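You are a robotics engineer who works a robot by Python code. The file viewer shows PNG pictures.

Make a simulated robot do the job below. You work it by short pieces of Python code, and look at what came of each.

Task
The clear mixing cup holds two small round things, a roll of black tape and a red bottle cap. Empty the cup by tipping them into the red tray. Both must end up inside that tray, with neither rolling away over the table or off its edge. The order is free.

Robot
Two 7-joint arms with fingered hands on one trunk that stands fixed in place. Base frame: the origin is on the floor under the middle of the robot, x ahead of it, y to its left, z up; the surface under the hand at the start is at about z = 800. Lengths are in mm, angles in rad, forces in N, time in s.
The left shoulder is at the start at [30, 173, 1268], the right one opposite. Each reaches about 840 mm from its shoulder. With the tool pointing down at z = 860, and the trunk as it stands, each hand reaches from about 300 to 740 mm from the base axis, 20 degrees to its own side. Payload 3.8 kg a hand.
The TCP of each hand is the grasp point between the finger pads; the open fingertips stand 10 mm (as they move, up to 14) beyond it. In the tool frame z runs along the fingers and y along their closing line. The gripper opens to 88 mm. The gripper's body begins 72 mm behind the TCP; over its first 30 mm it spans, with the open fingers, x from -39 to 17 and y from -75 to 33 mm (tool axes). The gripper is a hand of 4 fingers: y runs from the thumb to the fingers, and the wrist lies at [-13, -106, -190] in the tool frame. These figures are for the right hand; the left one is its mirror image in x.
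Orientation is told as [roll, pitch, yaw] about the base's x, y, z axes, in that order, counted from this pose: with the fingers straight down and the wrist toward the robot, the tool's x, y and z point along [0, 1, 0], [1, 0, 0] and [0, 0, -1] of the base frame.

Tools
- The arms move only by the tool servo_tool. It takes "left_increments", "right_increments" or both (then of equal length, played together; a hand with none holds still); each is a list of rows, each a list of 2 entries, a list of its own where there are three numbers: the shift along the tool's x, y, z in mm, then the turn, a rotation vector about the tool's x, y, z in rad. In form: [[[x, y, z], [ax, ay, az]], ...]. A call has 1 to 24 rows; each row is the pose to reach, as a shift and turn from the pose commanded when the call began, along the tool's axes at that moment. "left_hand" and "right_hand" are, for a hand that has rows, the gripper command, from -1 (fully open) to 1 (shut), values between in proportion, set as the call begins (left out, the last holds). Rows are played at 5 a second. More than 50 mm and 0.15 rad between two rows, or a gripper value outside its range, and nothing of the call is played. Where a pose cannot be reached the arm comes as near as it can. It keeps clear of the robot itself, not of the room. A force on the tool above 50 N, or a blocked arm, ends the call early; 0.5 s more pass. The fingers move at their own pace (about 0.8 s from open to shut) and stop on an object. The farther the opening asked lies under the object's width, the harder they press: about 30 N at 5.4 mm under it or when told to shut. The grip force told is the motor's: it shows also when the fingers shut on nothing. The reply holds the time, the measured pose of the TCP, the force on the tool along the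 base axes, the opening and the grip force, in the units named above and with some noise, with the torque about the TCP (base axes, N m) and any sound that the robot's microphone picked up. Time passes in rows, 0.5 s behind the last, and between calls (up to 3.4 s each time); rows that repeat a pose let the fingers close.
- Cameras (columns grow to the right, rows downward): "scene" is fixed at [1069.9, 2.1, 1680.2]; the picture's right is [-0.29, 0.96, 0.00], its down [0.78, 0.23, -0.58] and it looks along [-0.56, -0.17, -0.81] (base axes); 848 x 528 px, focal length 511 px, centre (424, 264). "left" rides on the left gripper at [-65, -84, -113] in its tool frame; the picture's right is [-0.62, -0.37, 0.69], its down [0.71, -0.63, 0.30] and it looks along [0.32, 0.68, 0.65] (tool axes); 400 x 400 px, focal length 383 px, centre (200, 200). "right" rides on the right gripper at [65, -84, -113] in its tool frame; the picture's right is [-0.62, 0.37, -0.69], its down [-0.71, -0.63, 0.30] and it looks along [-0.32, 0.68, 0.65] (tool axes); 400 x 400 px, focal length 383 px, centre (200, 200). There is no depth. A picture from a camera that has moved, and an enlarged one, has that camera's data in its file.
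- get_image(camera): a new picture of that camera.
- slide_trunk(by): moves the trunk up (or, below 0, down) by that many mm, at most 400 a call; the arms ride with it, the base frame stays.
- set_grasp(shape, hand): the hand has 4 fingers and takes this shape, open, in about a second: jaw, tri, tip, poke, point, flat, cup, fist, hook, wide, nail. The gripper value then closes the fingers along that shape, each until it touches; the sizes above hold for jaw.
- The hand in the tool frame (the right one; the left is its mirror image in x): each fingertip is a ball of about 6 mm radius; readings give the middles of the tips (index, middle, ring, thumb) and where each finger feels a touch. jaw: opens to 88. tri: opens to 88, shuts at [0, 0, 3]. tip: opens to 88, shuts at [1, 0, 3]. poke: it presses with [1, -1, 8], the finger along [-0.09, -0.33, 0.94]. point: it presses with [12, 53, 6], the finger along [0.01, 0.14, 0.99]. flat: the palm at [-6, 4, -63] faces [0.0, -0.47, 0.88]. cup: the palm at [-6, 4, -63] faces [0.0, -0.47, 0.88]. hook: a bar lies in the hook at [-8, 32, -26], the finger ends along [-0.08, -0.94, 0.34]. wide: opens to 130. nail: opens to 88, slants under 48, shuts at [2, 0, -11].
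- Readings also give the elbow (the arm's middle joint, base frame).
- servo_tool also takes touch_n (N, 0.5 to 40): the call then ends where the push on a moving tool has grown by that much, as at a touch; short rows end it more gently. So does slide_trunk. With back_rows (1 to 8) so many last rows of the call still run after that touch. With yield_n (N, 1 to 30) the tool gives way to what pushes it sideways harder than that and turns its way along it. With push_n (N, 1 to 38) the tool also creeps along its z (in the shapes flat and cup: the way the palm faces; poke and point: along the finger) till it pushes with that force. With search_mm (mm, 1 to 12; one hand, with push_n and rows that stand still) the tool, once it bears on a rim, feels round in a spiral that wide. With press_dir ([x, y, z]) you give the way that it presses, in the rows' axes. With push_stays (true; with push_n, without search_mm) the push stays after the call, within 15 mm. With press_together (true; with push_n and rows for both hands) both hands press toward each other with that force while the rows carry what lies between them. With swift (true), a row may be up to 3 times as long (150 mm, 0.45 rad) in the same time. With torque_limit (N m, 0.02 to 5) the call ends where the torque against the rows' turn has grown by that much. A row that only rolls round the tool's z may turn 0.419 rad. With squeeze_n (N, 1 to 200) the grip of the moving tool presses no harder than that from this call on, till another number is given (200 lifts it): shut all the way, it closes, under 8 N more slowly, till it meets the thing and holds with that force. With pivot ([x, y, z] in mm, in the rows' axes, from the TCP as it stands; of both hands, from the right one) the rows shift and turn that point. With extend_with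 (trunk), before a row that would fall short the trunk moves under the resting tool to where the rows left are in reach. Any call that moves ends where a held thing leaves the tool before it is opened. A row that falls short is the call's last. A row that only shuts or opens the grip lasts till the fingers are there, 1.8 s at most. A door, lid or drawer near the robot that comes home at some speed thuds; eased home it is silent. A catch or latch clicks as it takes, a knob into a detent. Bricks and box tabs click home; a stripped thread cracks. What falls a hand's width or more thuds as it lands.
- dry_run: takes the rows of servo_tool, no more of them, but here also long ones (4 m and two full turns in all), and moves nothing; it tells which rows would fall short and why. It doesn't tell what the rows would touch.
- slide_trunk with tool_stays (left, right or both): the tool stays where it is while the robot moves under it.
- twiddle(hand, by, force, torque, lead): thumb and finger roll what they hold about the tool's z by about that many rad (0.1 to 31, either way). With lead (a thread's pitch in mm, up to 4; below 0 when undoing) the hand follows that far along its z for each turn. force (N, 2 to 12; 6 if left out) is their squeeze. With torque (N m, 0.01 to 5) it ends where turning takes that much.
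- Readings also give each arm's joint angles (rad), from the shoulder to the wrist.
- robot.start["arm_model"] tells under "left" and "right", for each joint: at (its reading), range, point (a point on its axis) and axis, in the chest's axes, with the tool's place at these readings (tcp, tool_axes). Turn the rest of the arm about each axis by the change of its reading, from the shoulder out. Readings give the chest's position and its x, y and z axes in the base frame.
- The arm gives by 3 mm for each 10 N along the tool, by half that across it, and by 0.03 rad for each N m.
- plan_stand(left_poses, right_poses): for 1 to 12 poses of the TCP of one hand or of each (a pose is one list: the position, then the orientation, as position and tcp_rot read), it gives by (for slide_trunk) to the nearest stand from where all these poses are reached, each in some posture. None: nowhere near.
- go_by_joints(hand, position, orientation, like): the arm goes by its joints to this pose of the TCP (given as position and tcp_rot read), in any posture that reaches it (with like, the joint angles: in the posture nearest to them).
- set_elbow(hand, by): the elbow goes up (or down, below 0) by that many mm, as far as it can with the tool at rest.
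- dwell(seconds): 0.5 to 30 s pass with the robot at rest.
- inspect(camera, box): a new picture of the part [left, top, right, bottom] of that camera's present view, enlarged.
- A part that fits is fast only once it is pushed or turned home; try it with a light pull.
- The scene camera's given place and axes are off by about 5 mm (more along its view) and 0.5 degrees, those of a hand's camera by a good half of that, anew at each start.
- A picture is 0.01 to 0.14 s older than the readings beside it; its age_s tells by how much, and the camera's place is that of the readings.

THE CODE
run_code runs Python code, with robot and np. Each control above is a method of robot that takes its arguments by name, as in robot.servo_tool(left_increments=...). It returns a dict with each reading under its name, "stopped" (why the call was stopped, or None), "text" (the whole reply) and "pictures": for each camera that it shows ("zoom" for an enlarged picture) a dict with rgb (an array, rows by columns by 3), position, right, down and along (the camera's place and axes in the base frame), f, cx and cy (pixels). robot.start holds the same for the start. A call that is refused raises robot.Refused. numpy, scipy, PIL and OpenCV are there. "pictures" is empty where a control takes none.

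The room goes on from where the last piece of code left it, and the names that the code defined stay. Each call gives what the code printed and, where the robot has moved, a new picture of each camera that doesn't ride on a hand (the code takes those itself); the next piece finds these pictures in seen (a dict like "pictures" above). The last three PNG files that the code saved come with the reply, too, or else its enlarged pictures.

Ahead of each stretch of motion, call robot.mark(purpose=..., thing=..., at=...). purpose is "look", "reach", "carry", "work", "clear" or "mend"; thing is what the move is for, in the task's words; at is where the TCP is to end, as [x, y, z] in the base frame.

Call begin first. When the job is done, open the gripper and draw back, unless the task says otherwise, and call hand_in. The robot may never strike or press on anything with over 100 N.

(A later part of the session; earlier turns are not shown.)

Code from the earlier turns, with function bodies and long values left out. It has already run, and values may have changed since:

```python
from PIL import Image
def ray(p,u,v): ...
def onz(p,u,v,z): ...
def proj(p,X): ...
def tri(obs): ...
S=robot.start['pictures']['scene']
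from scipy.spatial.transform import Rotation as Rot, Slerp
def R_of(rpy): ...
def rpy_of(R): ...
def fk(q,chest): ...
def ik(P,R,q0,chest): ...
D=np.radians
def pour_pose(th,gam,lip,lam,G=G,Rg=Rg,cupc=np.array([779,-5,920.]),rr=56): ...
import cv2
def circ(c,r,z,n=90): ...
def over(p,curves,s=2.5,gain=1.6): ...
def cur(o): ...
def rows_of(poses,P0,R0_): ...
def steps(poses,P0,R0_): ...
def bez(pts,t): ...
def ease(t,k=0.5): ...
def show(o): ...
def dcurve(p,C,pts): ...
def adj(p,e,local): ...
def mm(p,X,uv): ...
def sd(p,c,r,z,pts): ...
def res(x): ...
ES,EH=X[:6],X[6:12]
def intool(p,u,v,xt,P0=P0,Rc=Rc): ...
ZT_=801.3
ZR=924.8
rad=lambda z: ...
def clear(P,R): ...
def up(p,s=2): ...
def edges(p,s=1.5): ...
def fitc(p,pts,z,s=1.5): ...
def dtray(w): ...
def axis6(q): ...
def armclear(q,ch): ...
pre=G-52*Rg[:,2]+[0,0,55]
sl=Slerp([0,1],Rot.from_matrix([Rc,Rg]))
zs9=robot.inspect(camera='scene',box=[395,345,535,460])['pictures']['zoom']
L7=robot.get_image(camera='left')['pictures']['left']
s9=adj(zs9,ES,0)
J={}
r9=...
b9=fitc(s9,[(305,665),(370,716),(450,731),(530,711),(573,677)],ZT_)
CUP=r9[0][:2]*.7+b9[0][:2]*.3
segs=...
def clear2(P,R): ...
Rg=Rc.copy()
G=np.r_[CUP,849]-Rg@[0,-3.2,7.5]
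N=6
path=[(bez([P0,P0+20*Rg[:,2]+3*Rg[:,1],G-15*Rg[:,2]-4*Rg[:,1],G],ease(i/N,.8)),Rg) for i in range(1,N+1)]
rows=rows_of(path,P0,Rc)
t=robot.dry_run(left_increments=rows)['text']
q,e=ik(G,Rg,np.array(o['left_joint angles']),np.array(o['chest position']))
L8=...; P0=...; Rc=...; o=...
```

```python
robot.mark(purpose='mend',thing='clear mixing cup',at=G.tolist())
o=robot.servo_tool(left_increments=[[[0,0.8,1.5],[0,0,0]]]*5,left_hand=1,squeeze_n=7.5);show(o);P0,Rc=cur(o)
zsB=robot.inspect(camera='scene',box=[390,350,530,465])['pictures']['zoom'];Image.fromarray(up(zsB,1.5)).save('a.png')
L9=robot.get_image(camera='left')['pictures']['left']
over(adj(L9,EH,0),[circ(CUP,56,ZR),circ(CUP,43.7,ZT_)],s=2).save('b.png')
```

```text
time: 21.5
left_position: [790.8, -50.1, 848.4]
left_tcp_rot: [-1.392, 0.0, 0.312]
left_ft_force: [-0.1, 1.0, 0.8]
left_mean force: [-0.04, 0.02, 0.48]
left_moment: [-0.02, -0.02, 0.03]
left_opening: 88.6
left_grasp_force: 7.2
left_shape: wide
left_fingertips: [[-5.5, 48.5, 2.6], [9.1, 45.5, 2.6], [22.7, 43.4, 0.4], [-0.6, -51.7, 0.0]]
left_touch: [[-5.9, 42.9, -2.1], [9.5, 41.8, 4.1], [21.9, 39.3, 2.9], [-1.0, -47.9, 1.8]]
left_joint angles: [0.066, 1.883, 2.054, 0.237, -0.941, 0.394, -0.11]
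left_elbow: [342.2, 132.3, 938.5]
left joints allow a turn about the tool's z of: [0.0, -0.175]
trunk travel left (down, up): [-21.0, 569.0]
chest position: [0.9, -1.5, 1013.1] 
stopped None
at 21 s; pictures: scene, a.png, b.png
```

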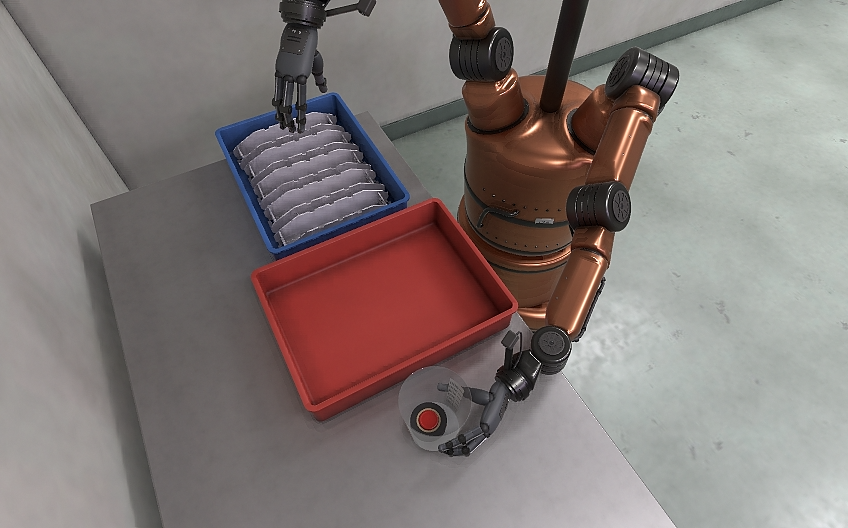

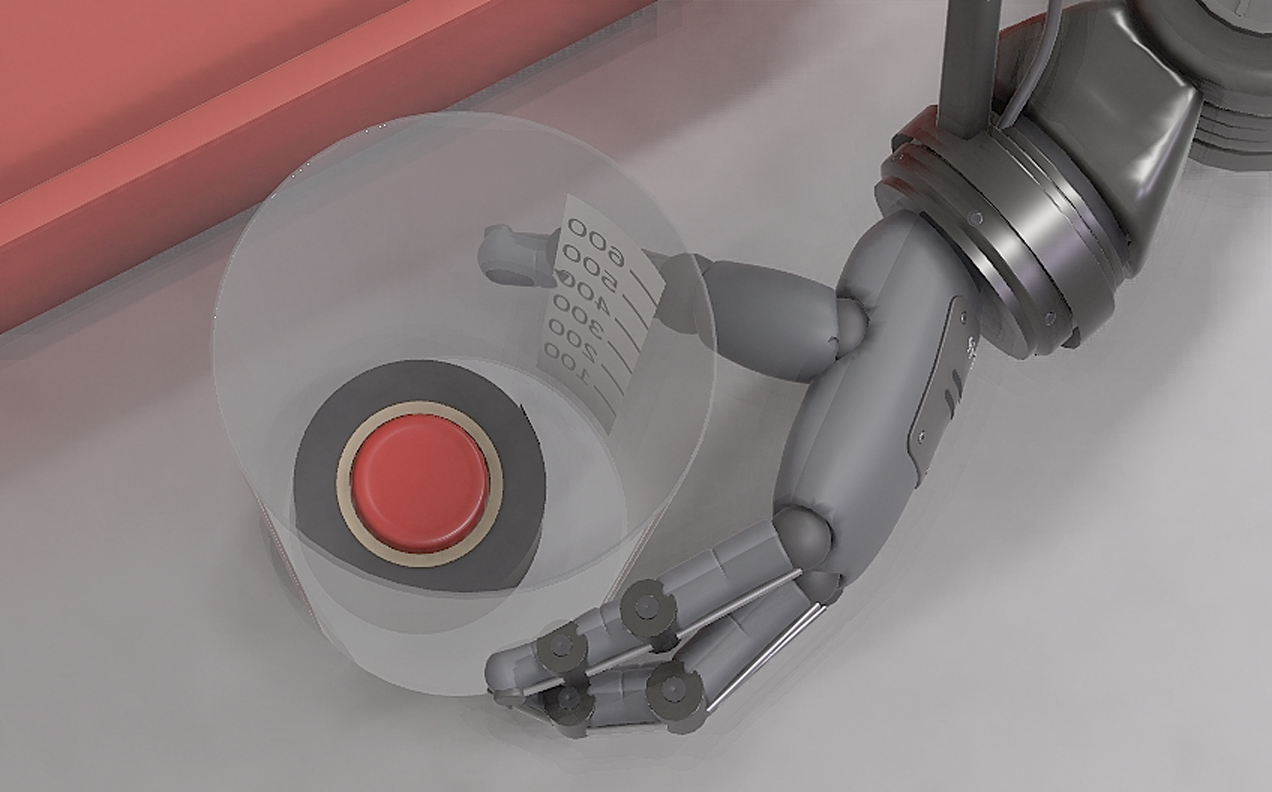

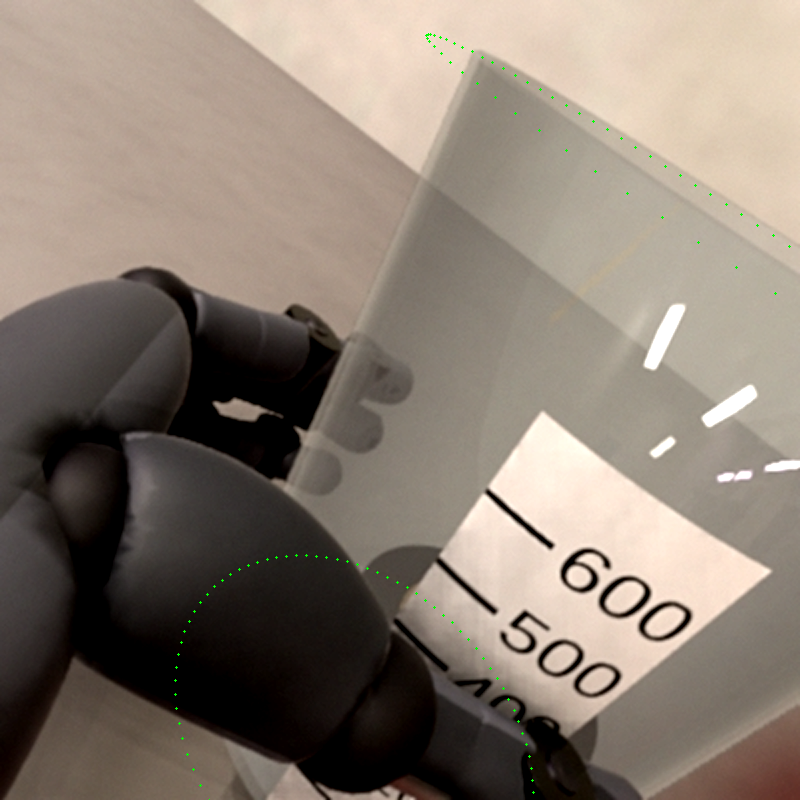

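```python
sB=adj(zsB,ES,0)
rB=fitc(sB,[(213,340),(232,255),(275,197),(306,166),(378,127),(450,111),(580,143),(680,240),(717,360),(685,480),(600,560),(480,592),(350,567),(255,490)],ZR);bB=fitc(sB,[(322,635),(380,680),(450,695),(490,692)],ZT_);print(rB,bB)
cc=np.r_[rB[0][:2],850];ct=Rc.T@(cc-P0);print('cup centre in tool',ct)
for t in o['left_touch']:
    w=P0+Rc@np.array(t);v=Rc.T@np.r_[w[:2]-cc[:2],0];print(t,'r',round(np.hypot(*(w[:2]-cc[:2])),1),'ang',round(np.degrees(np.arctan2(-v[2],abs(v[1]))),1))
za=robot.inspect(camera='left',box=[200,150,400,350])['pictures']['zoom']
o=robot.dwell(seconds=0.6);show(o)
zb=robot.inspect(camera='left',box=[200,150,400,350])['pictures']['zoom']
def shift(a,b):
    A=cv2.cvtColor(a['rgb'],cv2.COLOR_RGB2GRAY);B=cv2.cvtColor(b['rgb'],cv2.COLOR_RGB2GRAY)
    T=A[100:290,130:330].astype(np.float32);m=cv2.matchTemplate(B.astype(np.float32),T,cv2.TM_CCOEFF_NORMED);y,x=np.unravel_index(m.argmax(),m.shape);return x-130,y-100,round(float(m.max()),3)
print('label shift px (about 0.13 mm each)',shift(za,zb))
Image.fromarray(np.hstack([za['rgb'],zb['rgb']])).save('a.png')
```

```text
(array([794.30207655, -64.00122904,  55.28902509]), np.float64(1.0743833806173413)) (array([793.81243756, -65.14831666,  42.54377928]), np.float64(0.1672126633141673))
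cup centre in tool [-4.11858826 -0.93415697 13.79250849]
[-5.9, 42.9, -2.1] r 46.4 ang 19.0
[9.5, 41.8, 4.1] r 44.4 ang 15.4
[21.9, 39.3, 2.9] r 43.1 ang 20.6
[-1.0, -47.9, 1.8] r 48.6 ang 14.5
time: 22.1
left_position: [790.9, -50.1, 848.7]
left_tcp_rot: [-1.392, 0.0, 0.312]
left_ft_force: [0.7, 0.4, 0.2]
left_mean force: [-0.17, -0.23, 0.04]
left_moment: [0.02, 0.02, 0.0]
left_opening: 77.5
left_grasp_force: 7.7
left_shape: wide
left_fingertips: [[-4.9, 47.2, 2.2], [9.0, 43.6, 2.6], [23.4, 42.2, 0.2], [-0.6, -51.7, 0.0]]
left_touch: [[-5.6, 42.4, -2.2], [9.4, 40.2, 3.7], [22.5, 38.8, 2.3], [-1.1, -49.3, 1.3]]
left_joint angles: [0.093, 1.888, 2.011, 0.293, -0.963, 0.374, -0.047]
left_elbow: [343.0, 141.3, 930.6]
trunk travel left (down, up): [-20.0, 570.0]
chest position: [-0.6, -0.4, 1010.5] 
stopped None
label shift px (about 0.13 mm each) (np.int64(7), np.int64(2), 0.952)
at 22 s; pictures: scene, a.png
```

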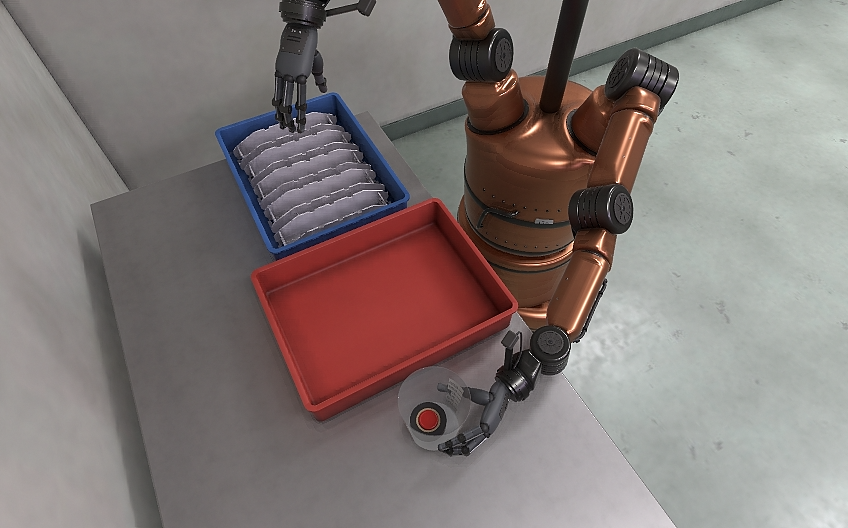

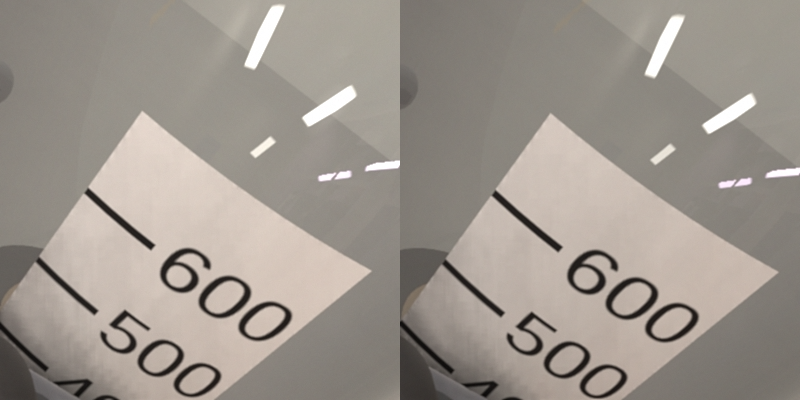

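```python
P0,Rc=cur(o)
zsC=robot.inspect(camera='scene',box=[390,350,530,465])['pictures']['zoom']
def tshift(a,b,box):
    A=cv2.resize(a['rgb'],None,fx=3,fy=3,interpolation=cv2.INTER_CUBIC).astype(np.float32);B=cv2.resize(b['rgb'],None,fx=3,fy=3,interpolation=cv2.INTER_CUBIC).astype(np.float32)
    x0,y0,x1,y1=[int(v*2) for v in box];m=cv2.matchTemplate(B[y0-60:y1+60,x0-60:x1+60],A[y0:y1,x0:x1],cv2.TM_CCOEFF_NORMED);y,x=np.unravel_index(m.argmax(),m.shape)
    return round((x-60)/3*920/a['f'],2),round((y-60)/3*920/a['f'],2),round(float(m.max()),3)
print('cap',tshift(zsB,zsC,(330,395,510,570)),'label',tshift(zsB,zsC,(560,195,630,260)),'rim left',tshift(zsB,zsC,(200,290,240,420)),'wrist',tshift(zsB,zsC,(900,150,1080,340)),'index',tshift(zsB,zsC,(480,610,600,700)))
Image.fromarray(np.vstack([up(zsB,1)[50:500],up(zsC,1)[50:500]])).save('a.png')
```

```text
cap (np.float64(-0.52), np.float64(-0.39), 0.981) label (np.float64(-1.05), np.float64(0.0), 0.931) rim left (np.float64(-1.18), np.float64(0.13), 0.933) wrist (np.float64(0.0), np.float64(0.13), 0.994) index (np.float64(-0.52), np.float64(-1.31), 0.965)
at 22 s; pictures: a.png
```

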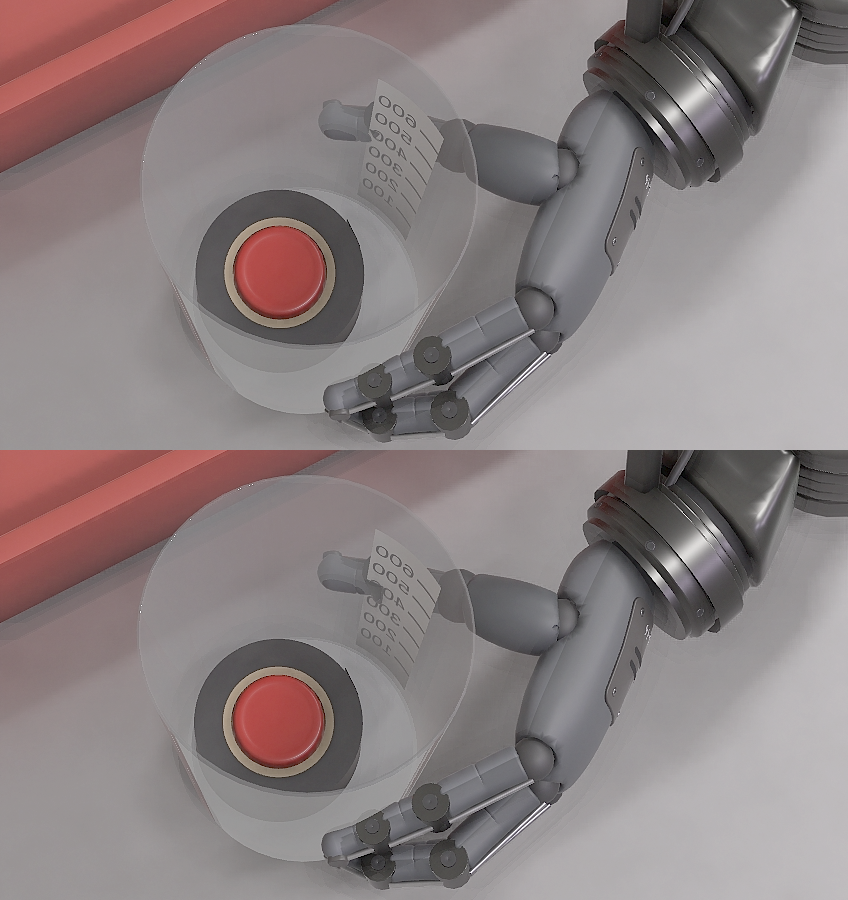

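```python
GRASP=(P0.copy(),Rc.copy())
T=P0+[-26,42,8]
path=[(bez([P0,P0+[-3,5,8],T],t),Rc) for t in(.25,.55,.82,1)]
robot.mark(purpose='carry',thing='clear mixing cup',at=T.tolist())
o=robot.servo_tool(left_increments=rows_of(path,P0,Rc));show(o);P0,Rc=cur(o)
zc=robot.inspect(camera='left',box=[200,150,400,350])['pictures']['zoom'];print(shift(zb,zc))
LA=robot.get_image(camera='left')['pictures']['left']
Image.fromarray(np.hstack([up(L9,1.8),up(LA,1.8)])).save('b.png')
c=proj(S,P0+[0,0,20]);zsD=robot.inspect(camera='scene',box=[int(c[0]-60),int(c[1]-62),int(c[0]+80),int(c[1]+53)])['pictures']['zoom'];Image.fromarray(up(zsD,1.5)).save('a.png')
```

```text
time: 23.3
left_position: [767.6, -6.5, 855.8]
left_tcp_rot: [-1.396, 0.001, 0.313]
left_ft_force: [0.6, -0.1, -0.7]
left_moment: [0.02, -0.01, 0.01]
left_opening: 77.4
left_grasp_force: 7.5
left_shape: wide
left_fingertips: [[-4.9, 47.2, 2.2], [9.0, 43.6, 2.6], [23.4, 42.2, 0.2], [-0.6, -51.7, 0.0]]
left_touch: [[-6.5, 41.6, -1.5], [9.1, 40.0, 2.8], [21.6, 38.1, 3.1], [-0.8, -48.0, 2.2]]
left_joint angles: [0.445, 1.81, 1.539, 0.852, -1.129, 0.18, 0.534]
left_elbow: [328.0, 244.8, 905.4]
left joints allow a turn about the tool's z of: [0.0, 0.0]
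trunk travel left (down, up): [-20.0, 570.0]
chest position: [-0.5, -0.3, 1010.5] 
stopped None
(np.int64(6), np.int64(-3), 0.883)
at 23 s; pictures: scene, b.png, a.png
```

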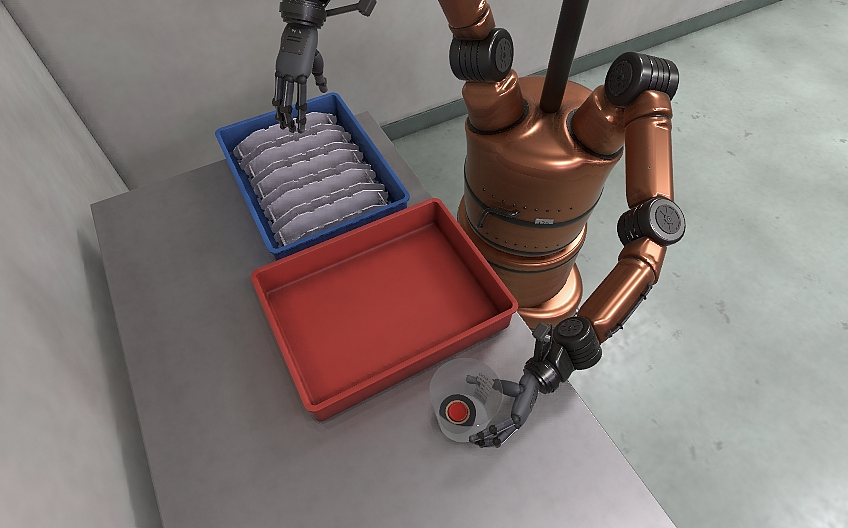

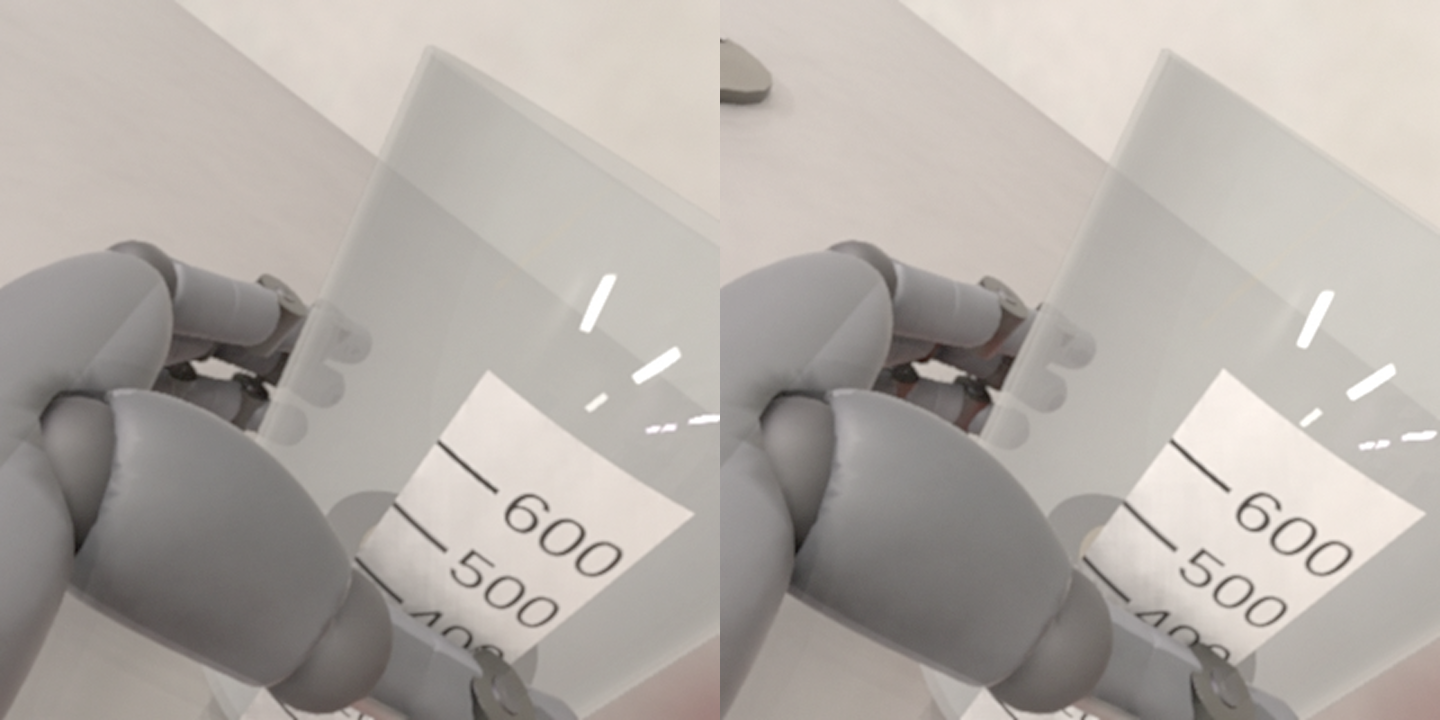

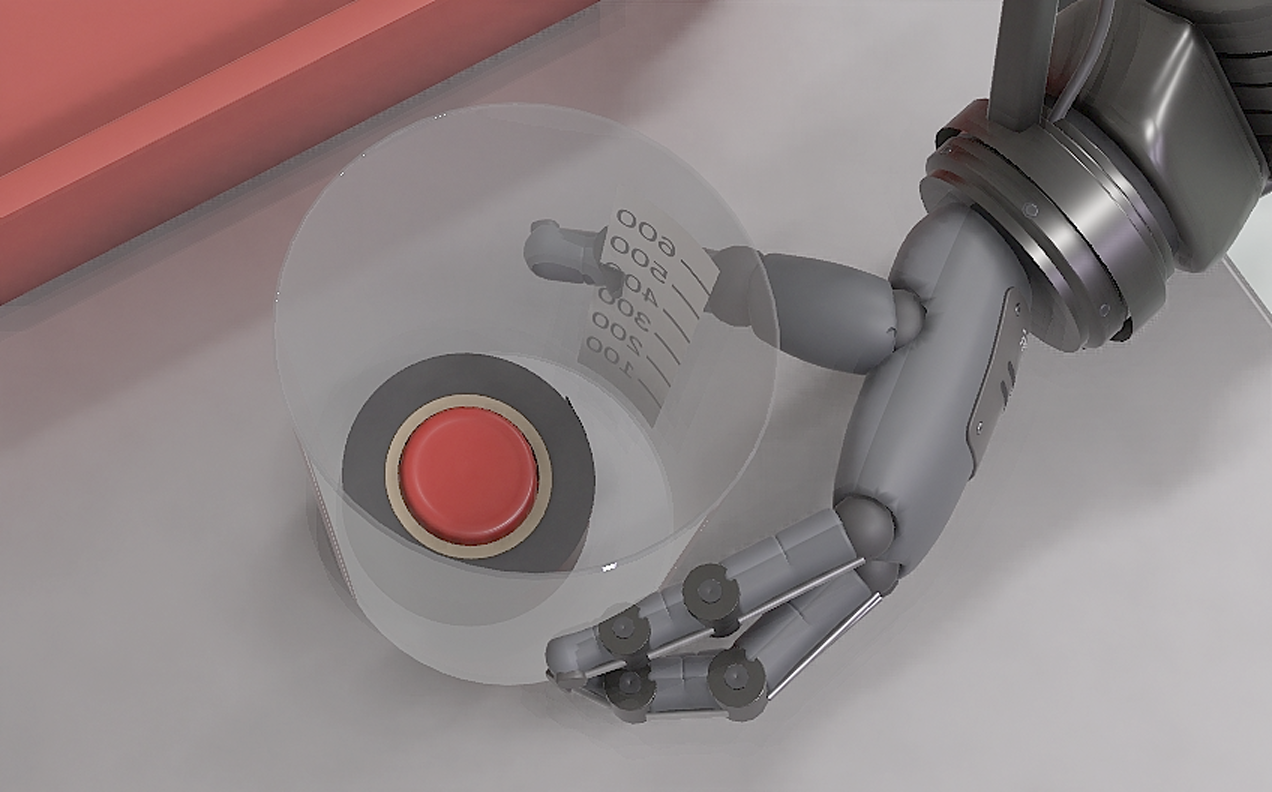

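```python
robot.mark(purpose='look',thing='clear mixing cup',at=P0.tolist())
o=robot.dwell(seconds=1.5);show(o);P0,Rc=cur(o)
zd=robot.inspect(camera='left',box=[200,150,400,350])['pictures']['zoom'];print(shift(zc,zd))
zsE=robot.inspect(camera='scene',box=[int(c[0]-60),int(c[1]-62),int(c[0]+80),int(c[1]+53)])['pictures']['zoom']
print('cap',tshift(zsD,zsE,(380,385,560,565)),'label',tshift(zsD,zsE,(610,195,690,260)),'rim left',tshift(zsD,zsE,(260,270,300,400)),'wrist',tshift(zsD,zsE,(950,150,1130,340)),'index',tshift(zsD,zsE,(540,600,660,700)))
Image.fromarray(np.hstack([zc['rgb'],zd['rgb']])).save('a.png')
```

```text
time: 24.8
left_position: [767.6, -6.9, 855.8]
left_tcp_rot: [-1.398, 0.003, 0.313]
left_ft_force: [-0.6, -0.8, -0.8]
left_mean force: [0.04, -0.13, -0.72]
left_moment: [-0.03, 0.03, -0.01]
left_opening: 85.7
left_grasp_force: 7.6
left_shape: wide
left_fingertips: [[-5.2, 46.2, 2.4], [9.2, 44.0, 4.1], [23.6, 40.6, -0.4], [-0.4, -53.0, 0.2]]
left_touch: [[-6.6, 41.2, -1.0], [8.2, 40.3, 4.0], [22.5, 37.0, 1.7], [1.0, -48.4, 1.1]]
left_joint angles: [0.443, 1.812, 1.543, 0.85, -1.129, 0.183, 0.529]
left_elbow: [326.9, 244.5, 903.9]
trunk travel left (down, up): [-20.0, 570.0]
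chest position: [-0.5, -0.3, 1010.5] 
stopped None
(np.int64(14), np.int64(3), 0.819)
cap (np.float64(-0.26), np.float64(-0.52), 0.946) label (np.float64(-2.61), np.float64(-1.05), 0.723) rim left (np.float64(-5.1), np.float64(0.13), 0.833) wrist (np.float64(-0.78), np.float64(0.0), 0.99) index (np.float64(-1.44), np.float64(-1.57), 0.895)
at 25 s; pictures: scene, a.png
```

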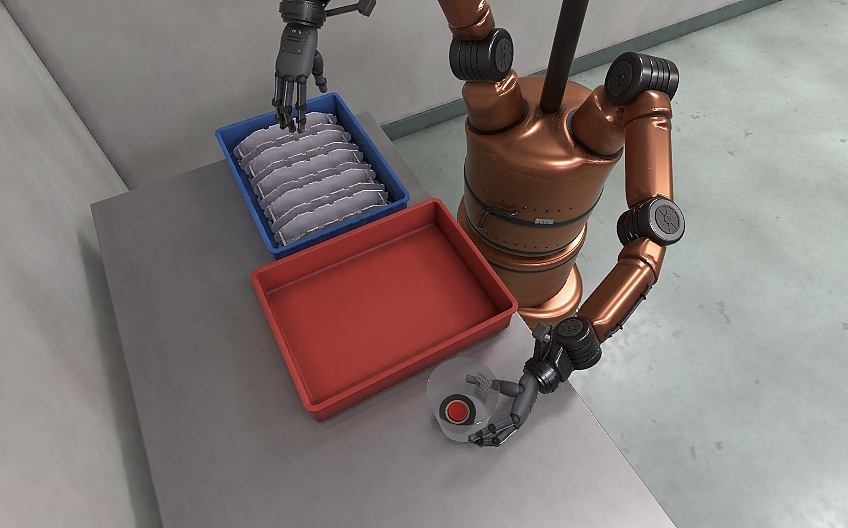

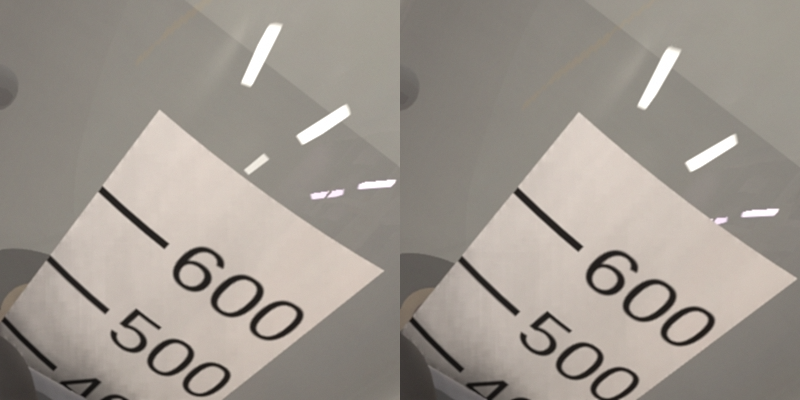

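```python
robot.mark(purpose='mend',thing='clear mixing cup',at=(P0+[0,0,-7]).tolist())
o=robot.servo_tool(left_increments=rows_of([(P0+[0,0,-4],Rc),(P0+[0,0,-7],Rc)],P0,Rc));print(o['left_position'],o['left_ft_force'],o['stopped']);P0,Rc=cur(o)
zh_=Rc[:,2]*[1,1,0];zh_/=np.linalg.norm(zh_)
T=P0+15*zh_-5*Rc[:,1]
robot.mark(purpose='mend',thing='clear mixing cup',at=T.tolist())
o=robot.servo_tool(left_increments=rows_of([(P0+(T-P0)*t,Rc) for t in(0,.1,.45,.8,1)],P0,Rc),left_hand=-0.66);show(o);P0,Rc=cur(o)
c=proj(S,P0+[0,0,20]);BOX=[int(c[0]-60),int(c[1]-60),int(c[0]+80),int(c[1]+55)]
zsF=robot.inspect(camera='scene',box=BOX)['pictures']['zoom'];Image.fromarray(up(zsF,1.5)).save('a.png')
LB=robot.get_image(camera='left')['pictures']['left']
Image.fromarray(np.hstack([up(L8,1.8),up(LB,1.8)])).save('b.png')
```

```text
[767.8, -9.0, 850.4] [0.7, -0.4, 0.1] None
time: 27.9
left_position: [767.6, -24.6, 852.0]
left_tcp_rot: [-1.398, 0.001, 0.313]
left_ft_force: [-0.3, 0.1, -0.2]
left_moment: [0.0, -0.03, 0.01]
left_opening: 106.7
left_grasp_force: 0.1
left_shape: wide
left_fingertips: [[-4.9, 59.9, -4.0], [8.8, 60.1, -2.5], [22.4, 59.0, -6.4], [0.5, -60.0, -4.2]]
left_joint angles: [0.41, 1.824, 1.524, 0.831, -1.122, 0.152, 0.532]
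left_elbow: [331.7, 231.3, 902.2]
left joints allow a turn about the tool's z of: [0.0, 0.0]
trunk travel left (down, up): [-20.0, 570.0]
chest position: [-0.6, -0.3, 1010.5] 
stopped None
at 28 s; pictures: scene, a.png, b.png
```

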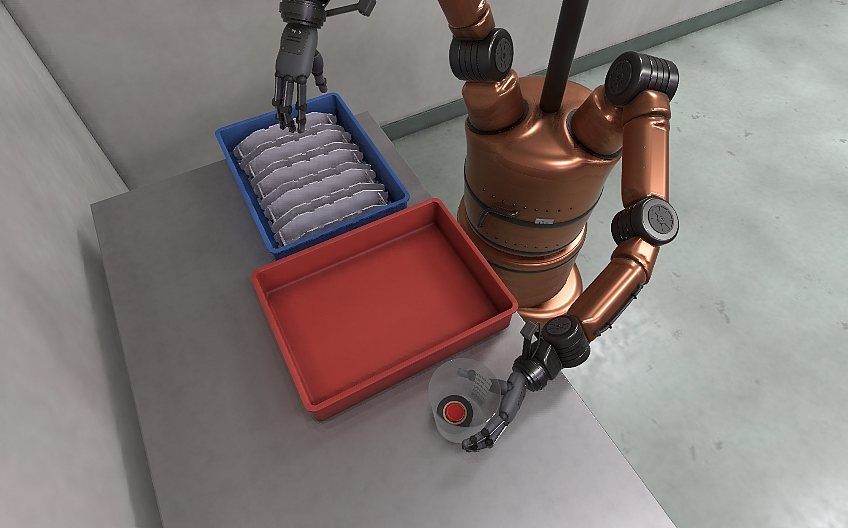

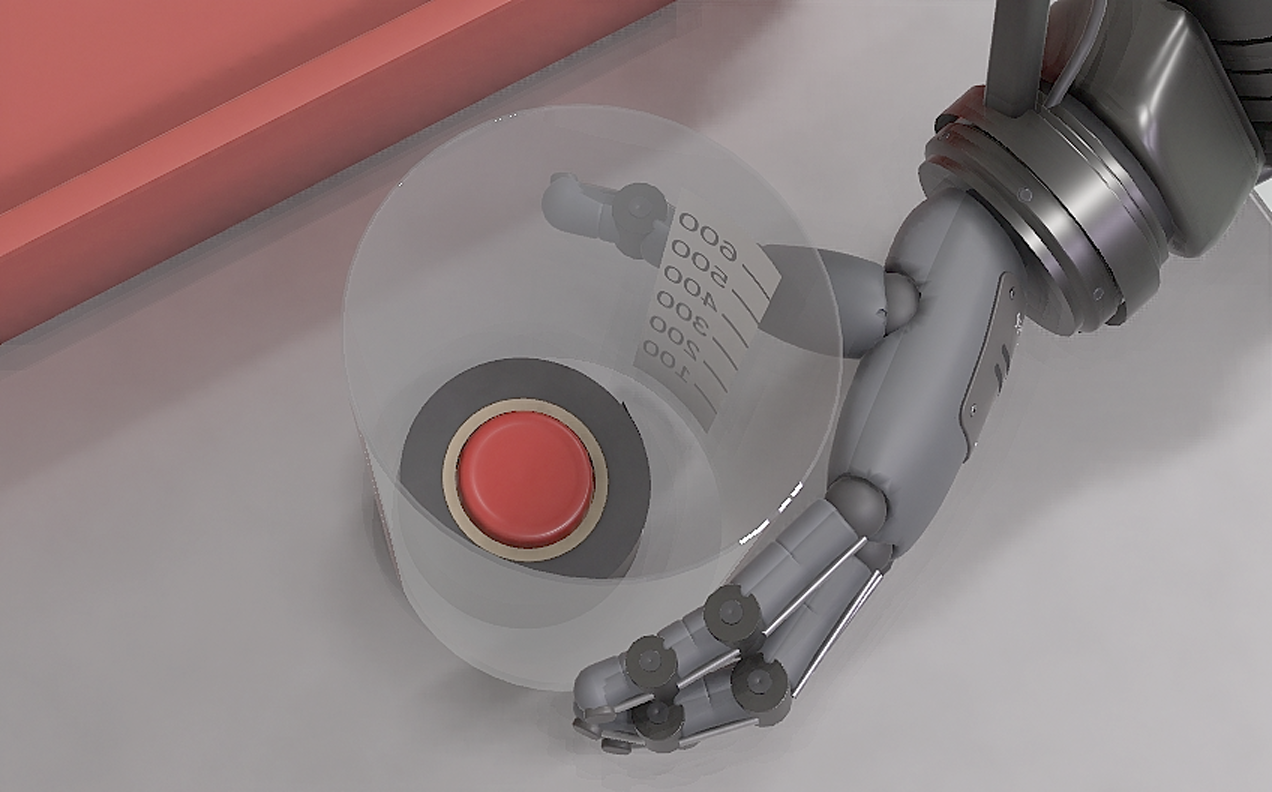

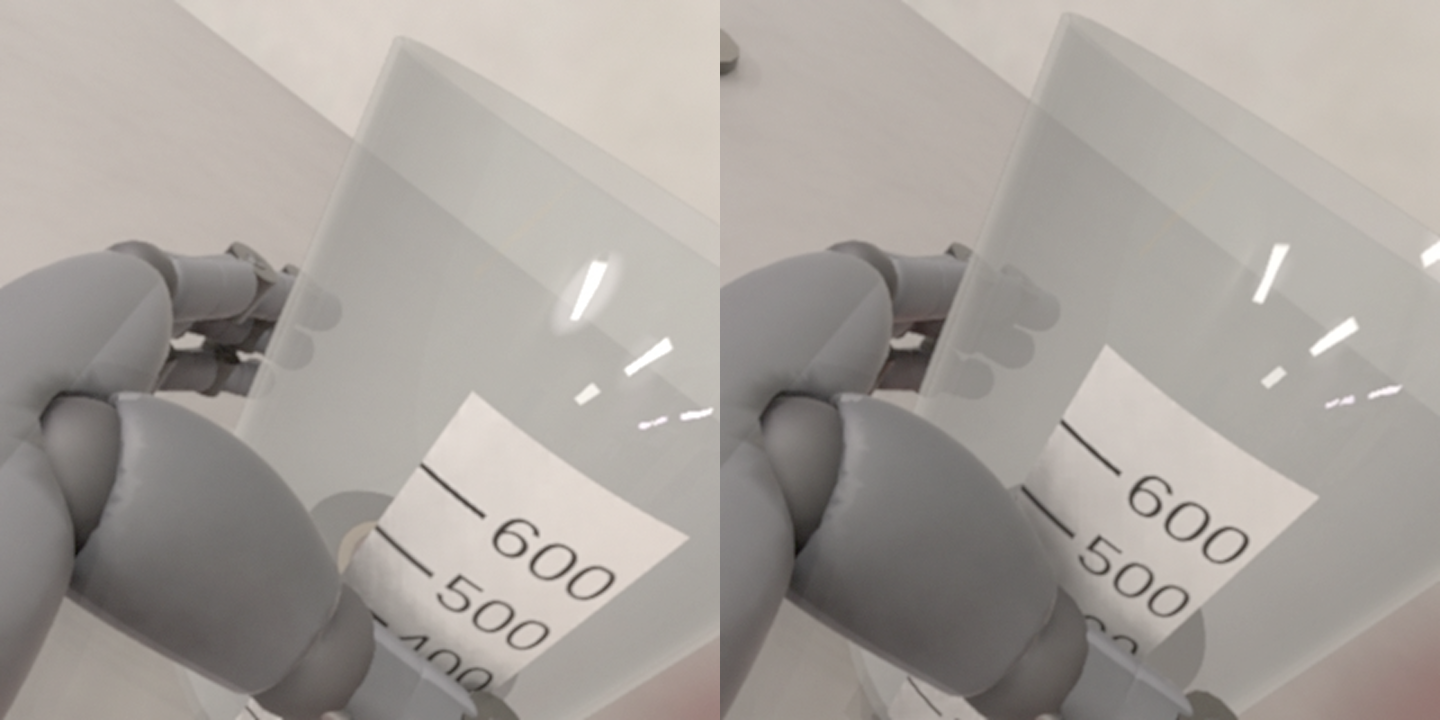

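```python
sF=adj(zsF,ES,0)
rF=fitc(sF,[(342,320),(365,230),(401,185),(505,117),(580,103),(700,130),(805,225),(841,360),(800,487),(745,540),(620,579),(480,549),(385,470)],ZR);print(rF)
CUP=rF[0][:2];print('seat',Rc.T@(np.r_[CUP,852]-P0),clear2(P0,Rc))
robot.mark(purpose='mend',thing='clear mixing cup',at=P0.tolist())
d=Rc.T@(3.5*zh_+[0,0,-1.5])
o=robot.servo_tool(left_increments=[[(d*t).round(2).tolist(),[0,0,0]] for t in(.4,.8,1,1,1)],left_hand=1,squeeze_n=7);show(o);P0,Rc=cur(o)
zsG=robot.inspect(camera='scene',box=BOX)['pictures']['zoom'];Image.fromarray(up(zsG,1.5)).save('a.png')
LC=robot.get_image(camera='left')['pictures']['left']
Image.fromarray(np.hstack([up(L9,1.8),up(LC,1.8)])).save('b.png')
```

```text
(array([767.99951676, -24.02339296,  55.69866425]), np.float64(0.6334712995720011))
seat [ 0.07262307  0.55765114 -0.41933331] {'prox': (-1.1, 37), 'dist': (2.0, 20), 'mcp': (-1.0, 51), 'i1': (0.6, 38), 'i2': (0.5, 26), 'i3': (2.5, 13)}
time: 29.4
left_position: [768.1, -27.4, 849.3]
left_tcp_rot: [-1.398, 0.001, 0.313]
left_ft_force: [-0.4, -0.2, 0.2]
left_mean force: [0.02, 0.26, 0.48]
left_moment: [0.02, -0.08, 0.0]
left_opening: 94.8
left_grasp_force: 6.5
left_shape: wide
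left_fingertips: [[-4.2, 51.8, 1.0], [9.3, 47.6, 3.8], [23.9, 46.6, -0.1], [-1.5, -55.2, -1.5]]
left_touch: [[-6.7, 44.3, -10.6], [9.7, 42.9, 4.4], [22.4, 41.9, 0.4], [-0.6, -49.6, -4.7]]
left_joint angles: [0.4, 1.838, 1.55, 0.812, -1.119, 0.162, 0.504]
left_elbow: [329.0, 224.9, 899.7]
left joints allow a turn about the tool's z of: [0.0, 0.0]
trunk travel left (down, up): [-20.0, 570.0]
chest position: [-0.6, -0.3, 1010.5] 
stopped None
at 29 s; pictures: scene, a.png, b.png
```

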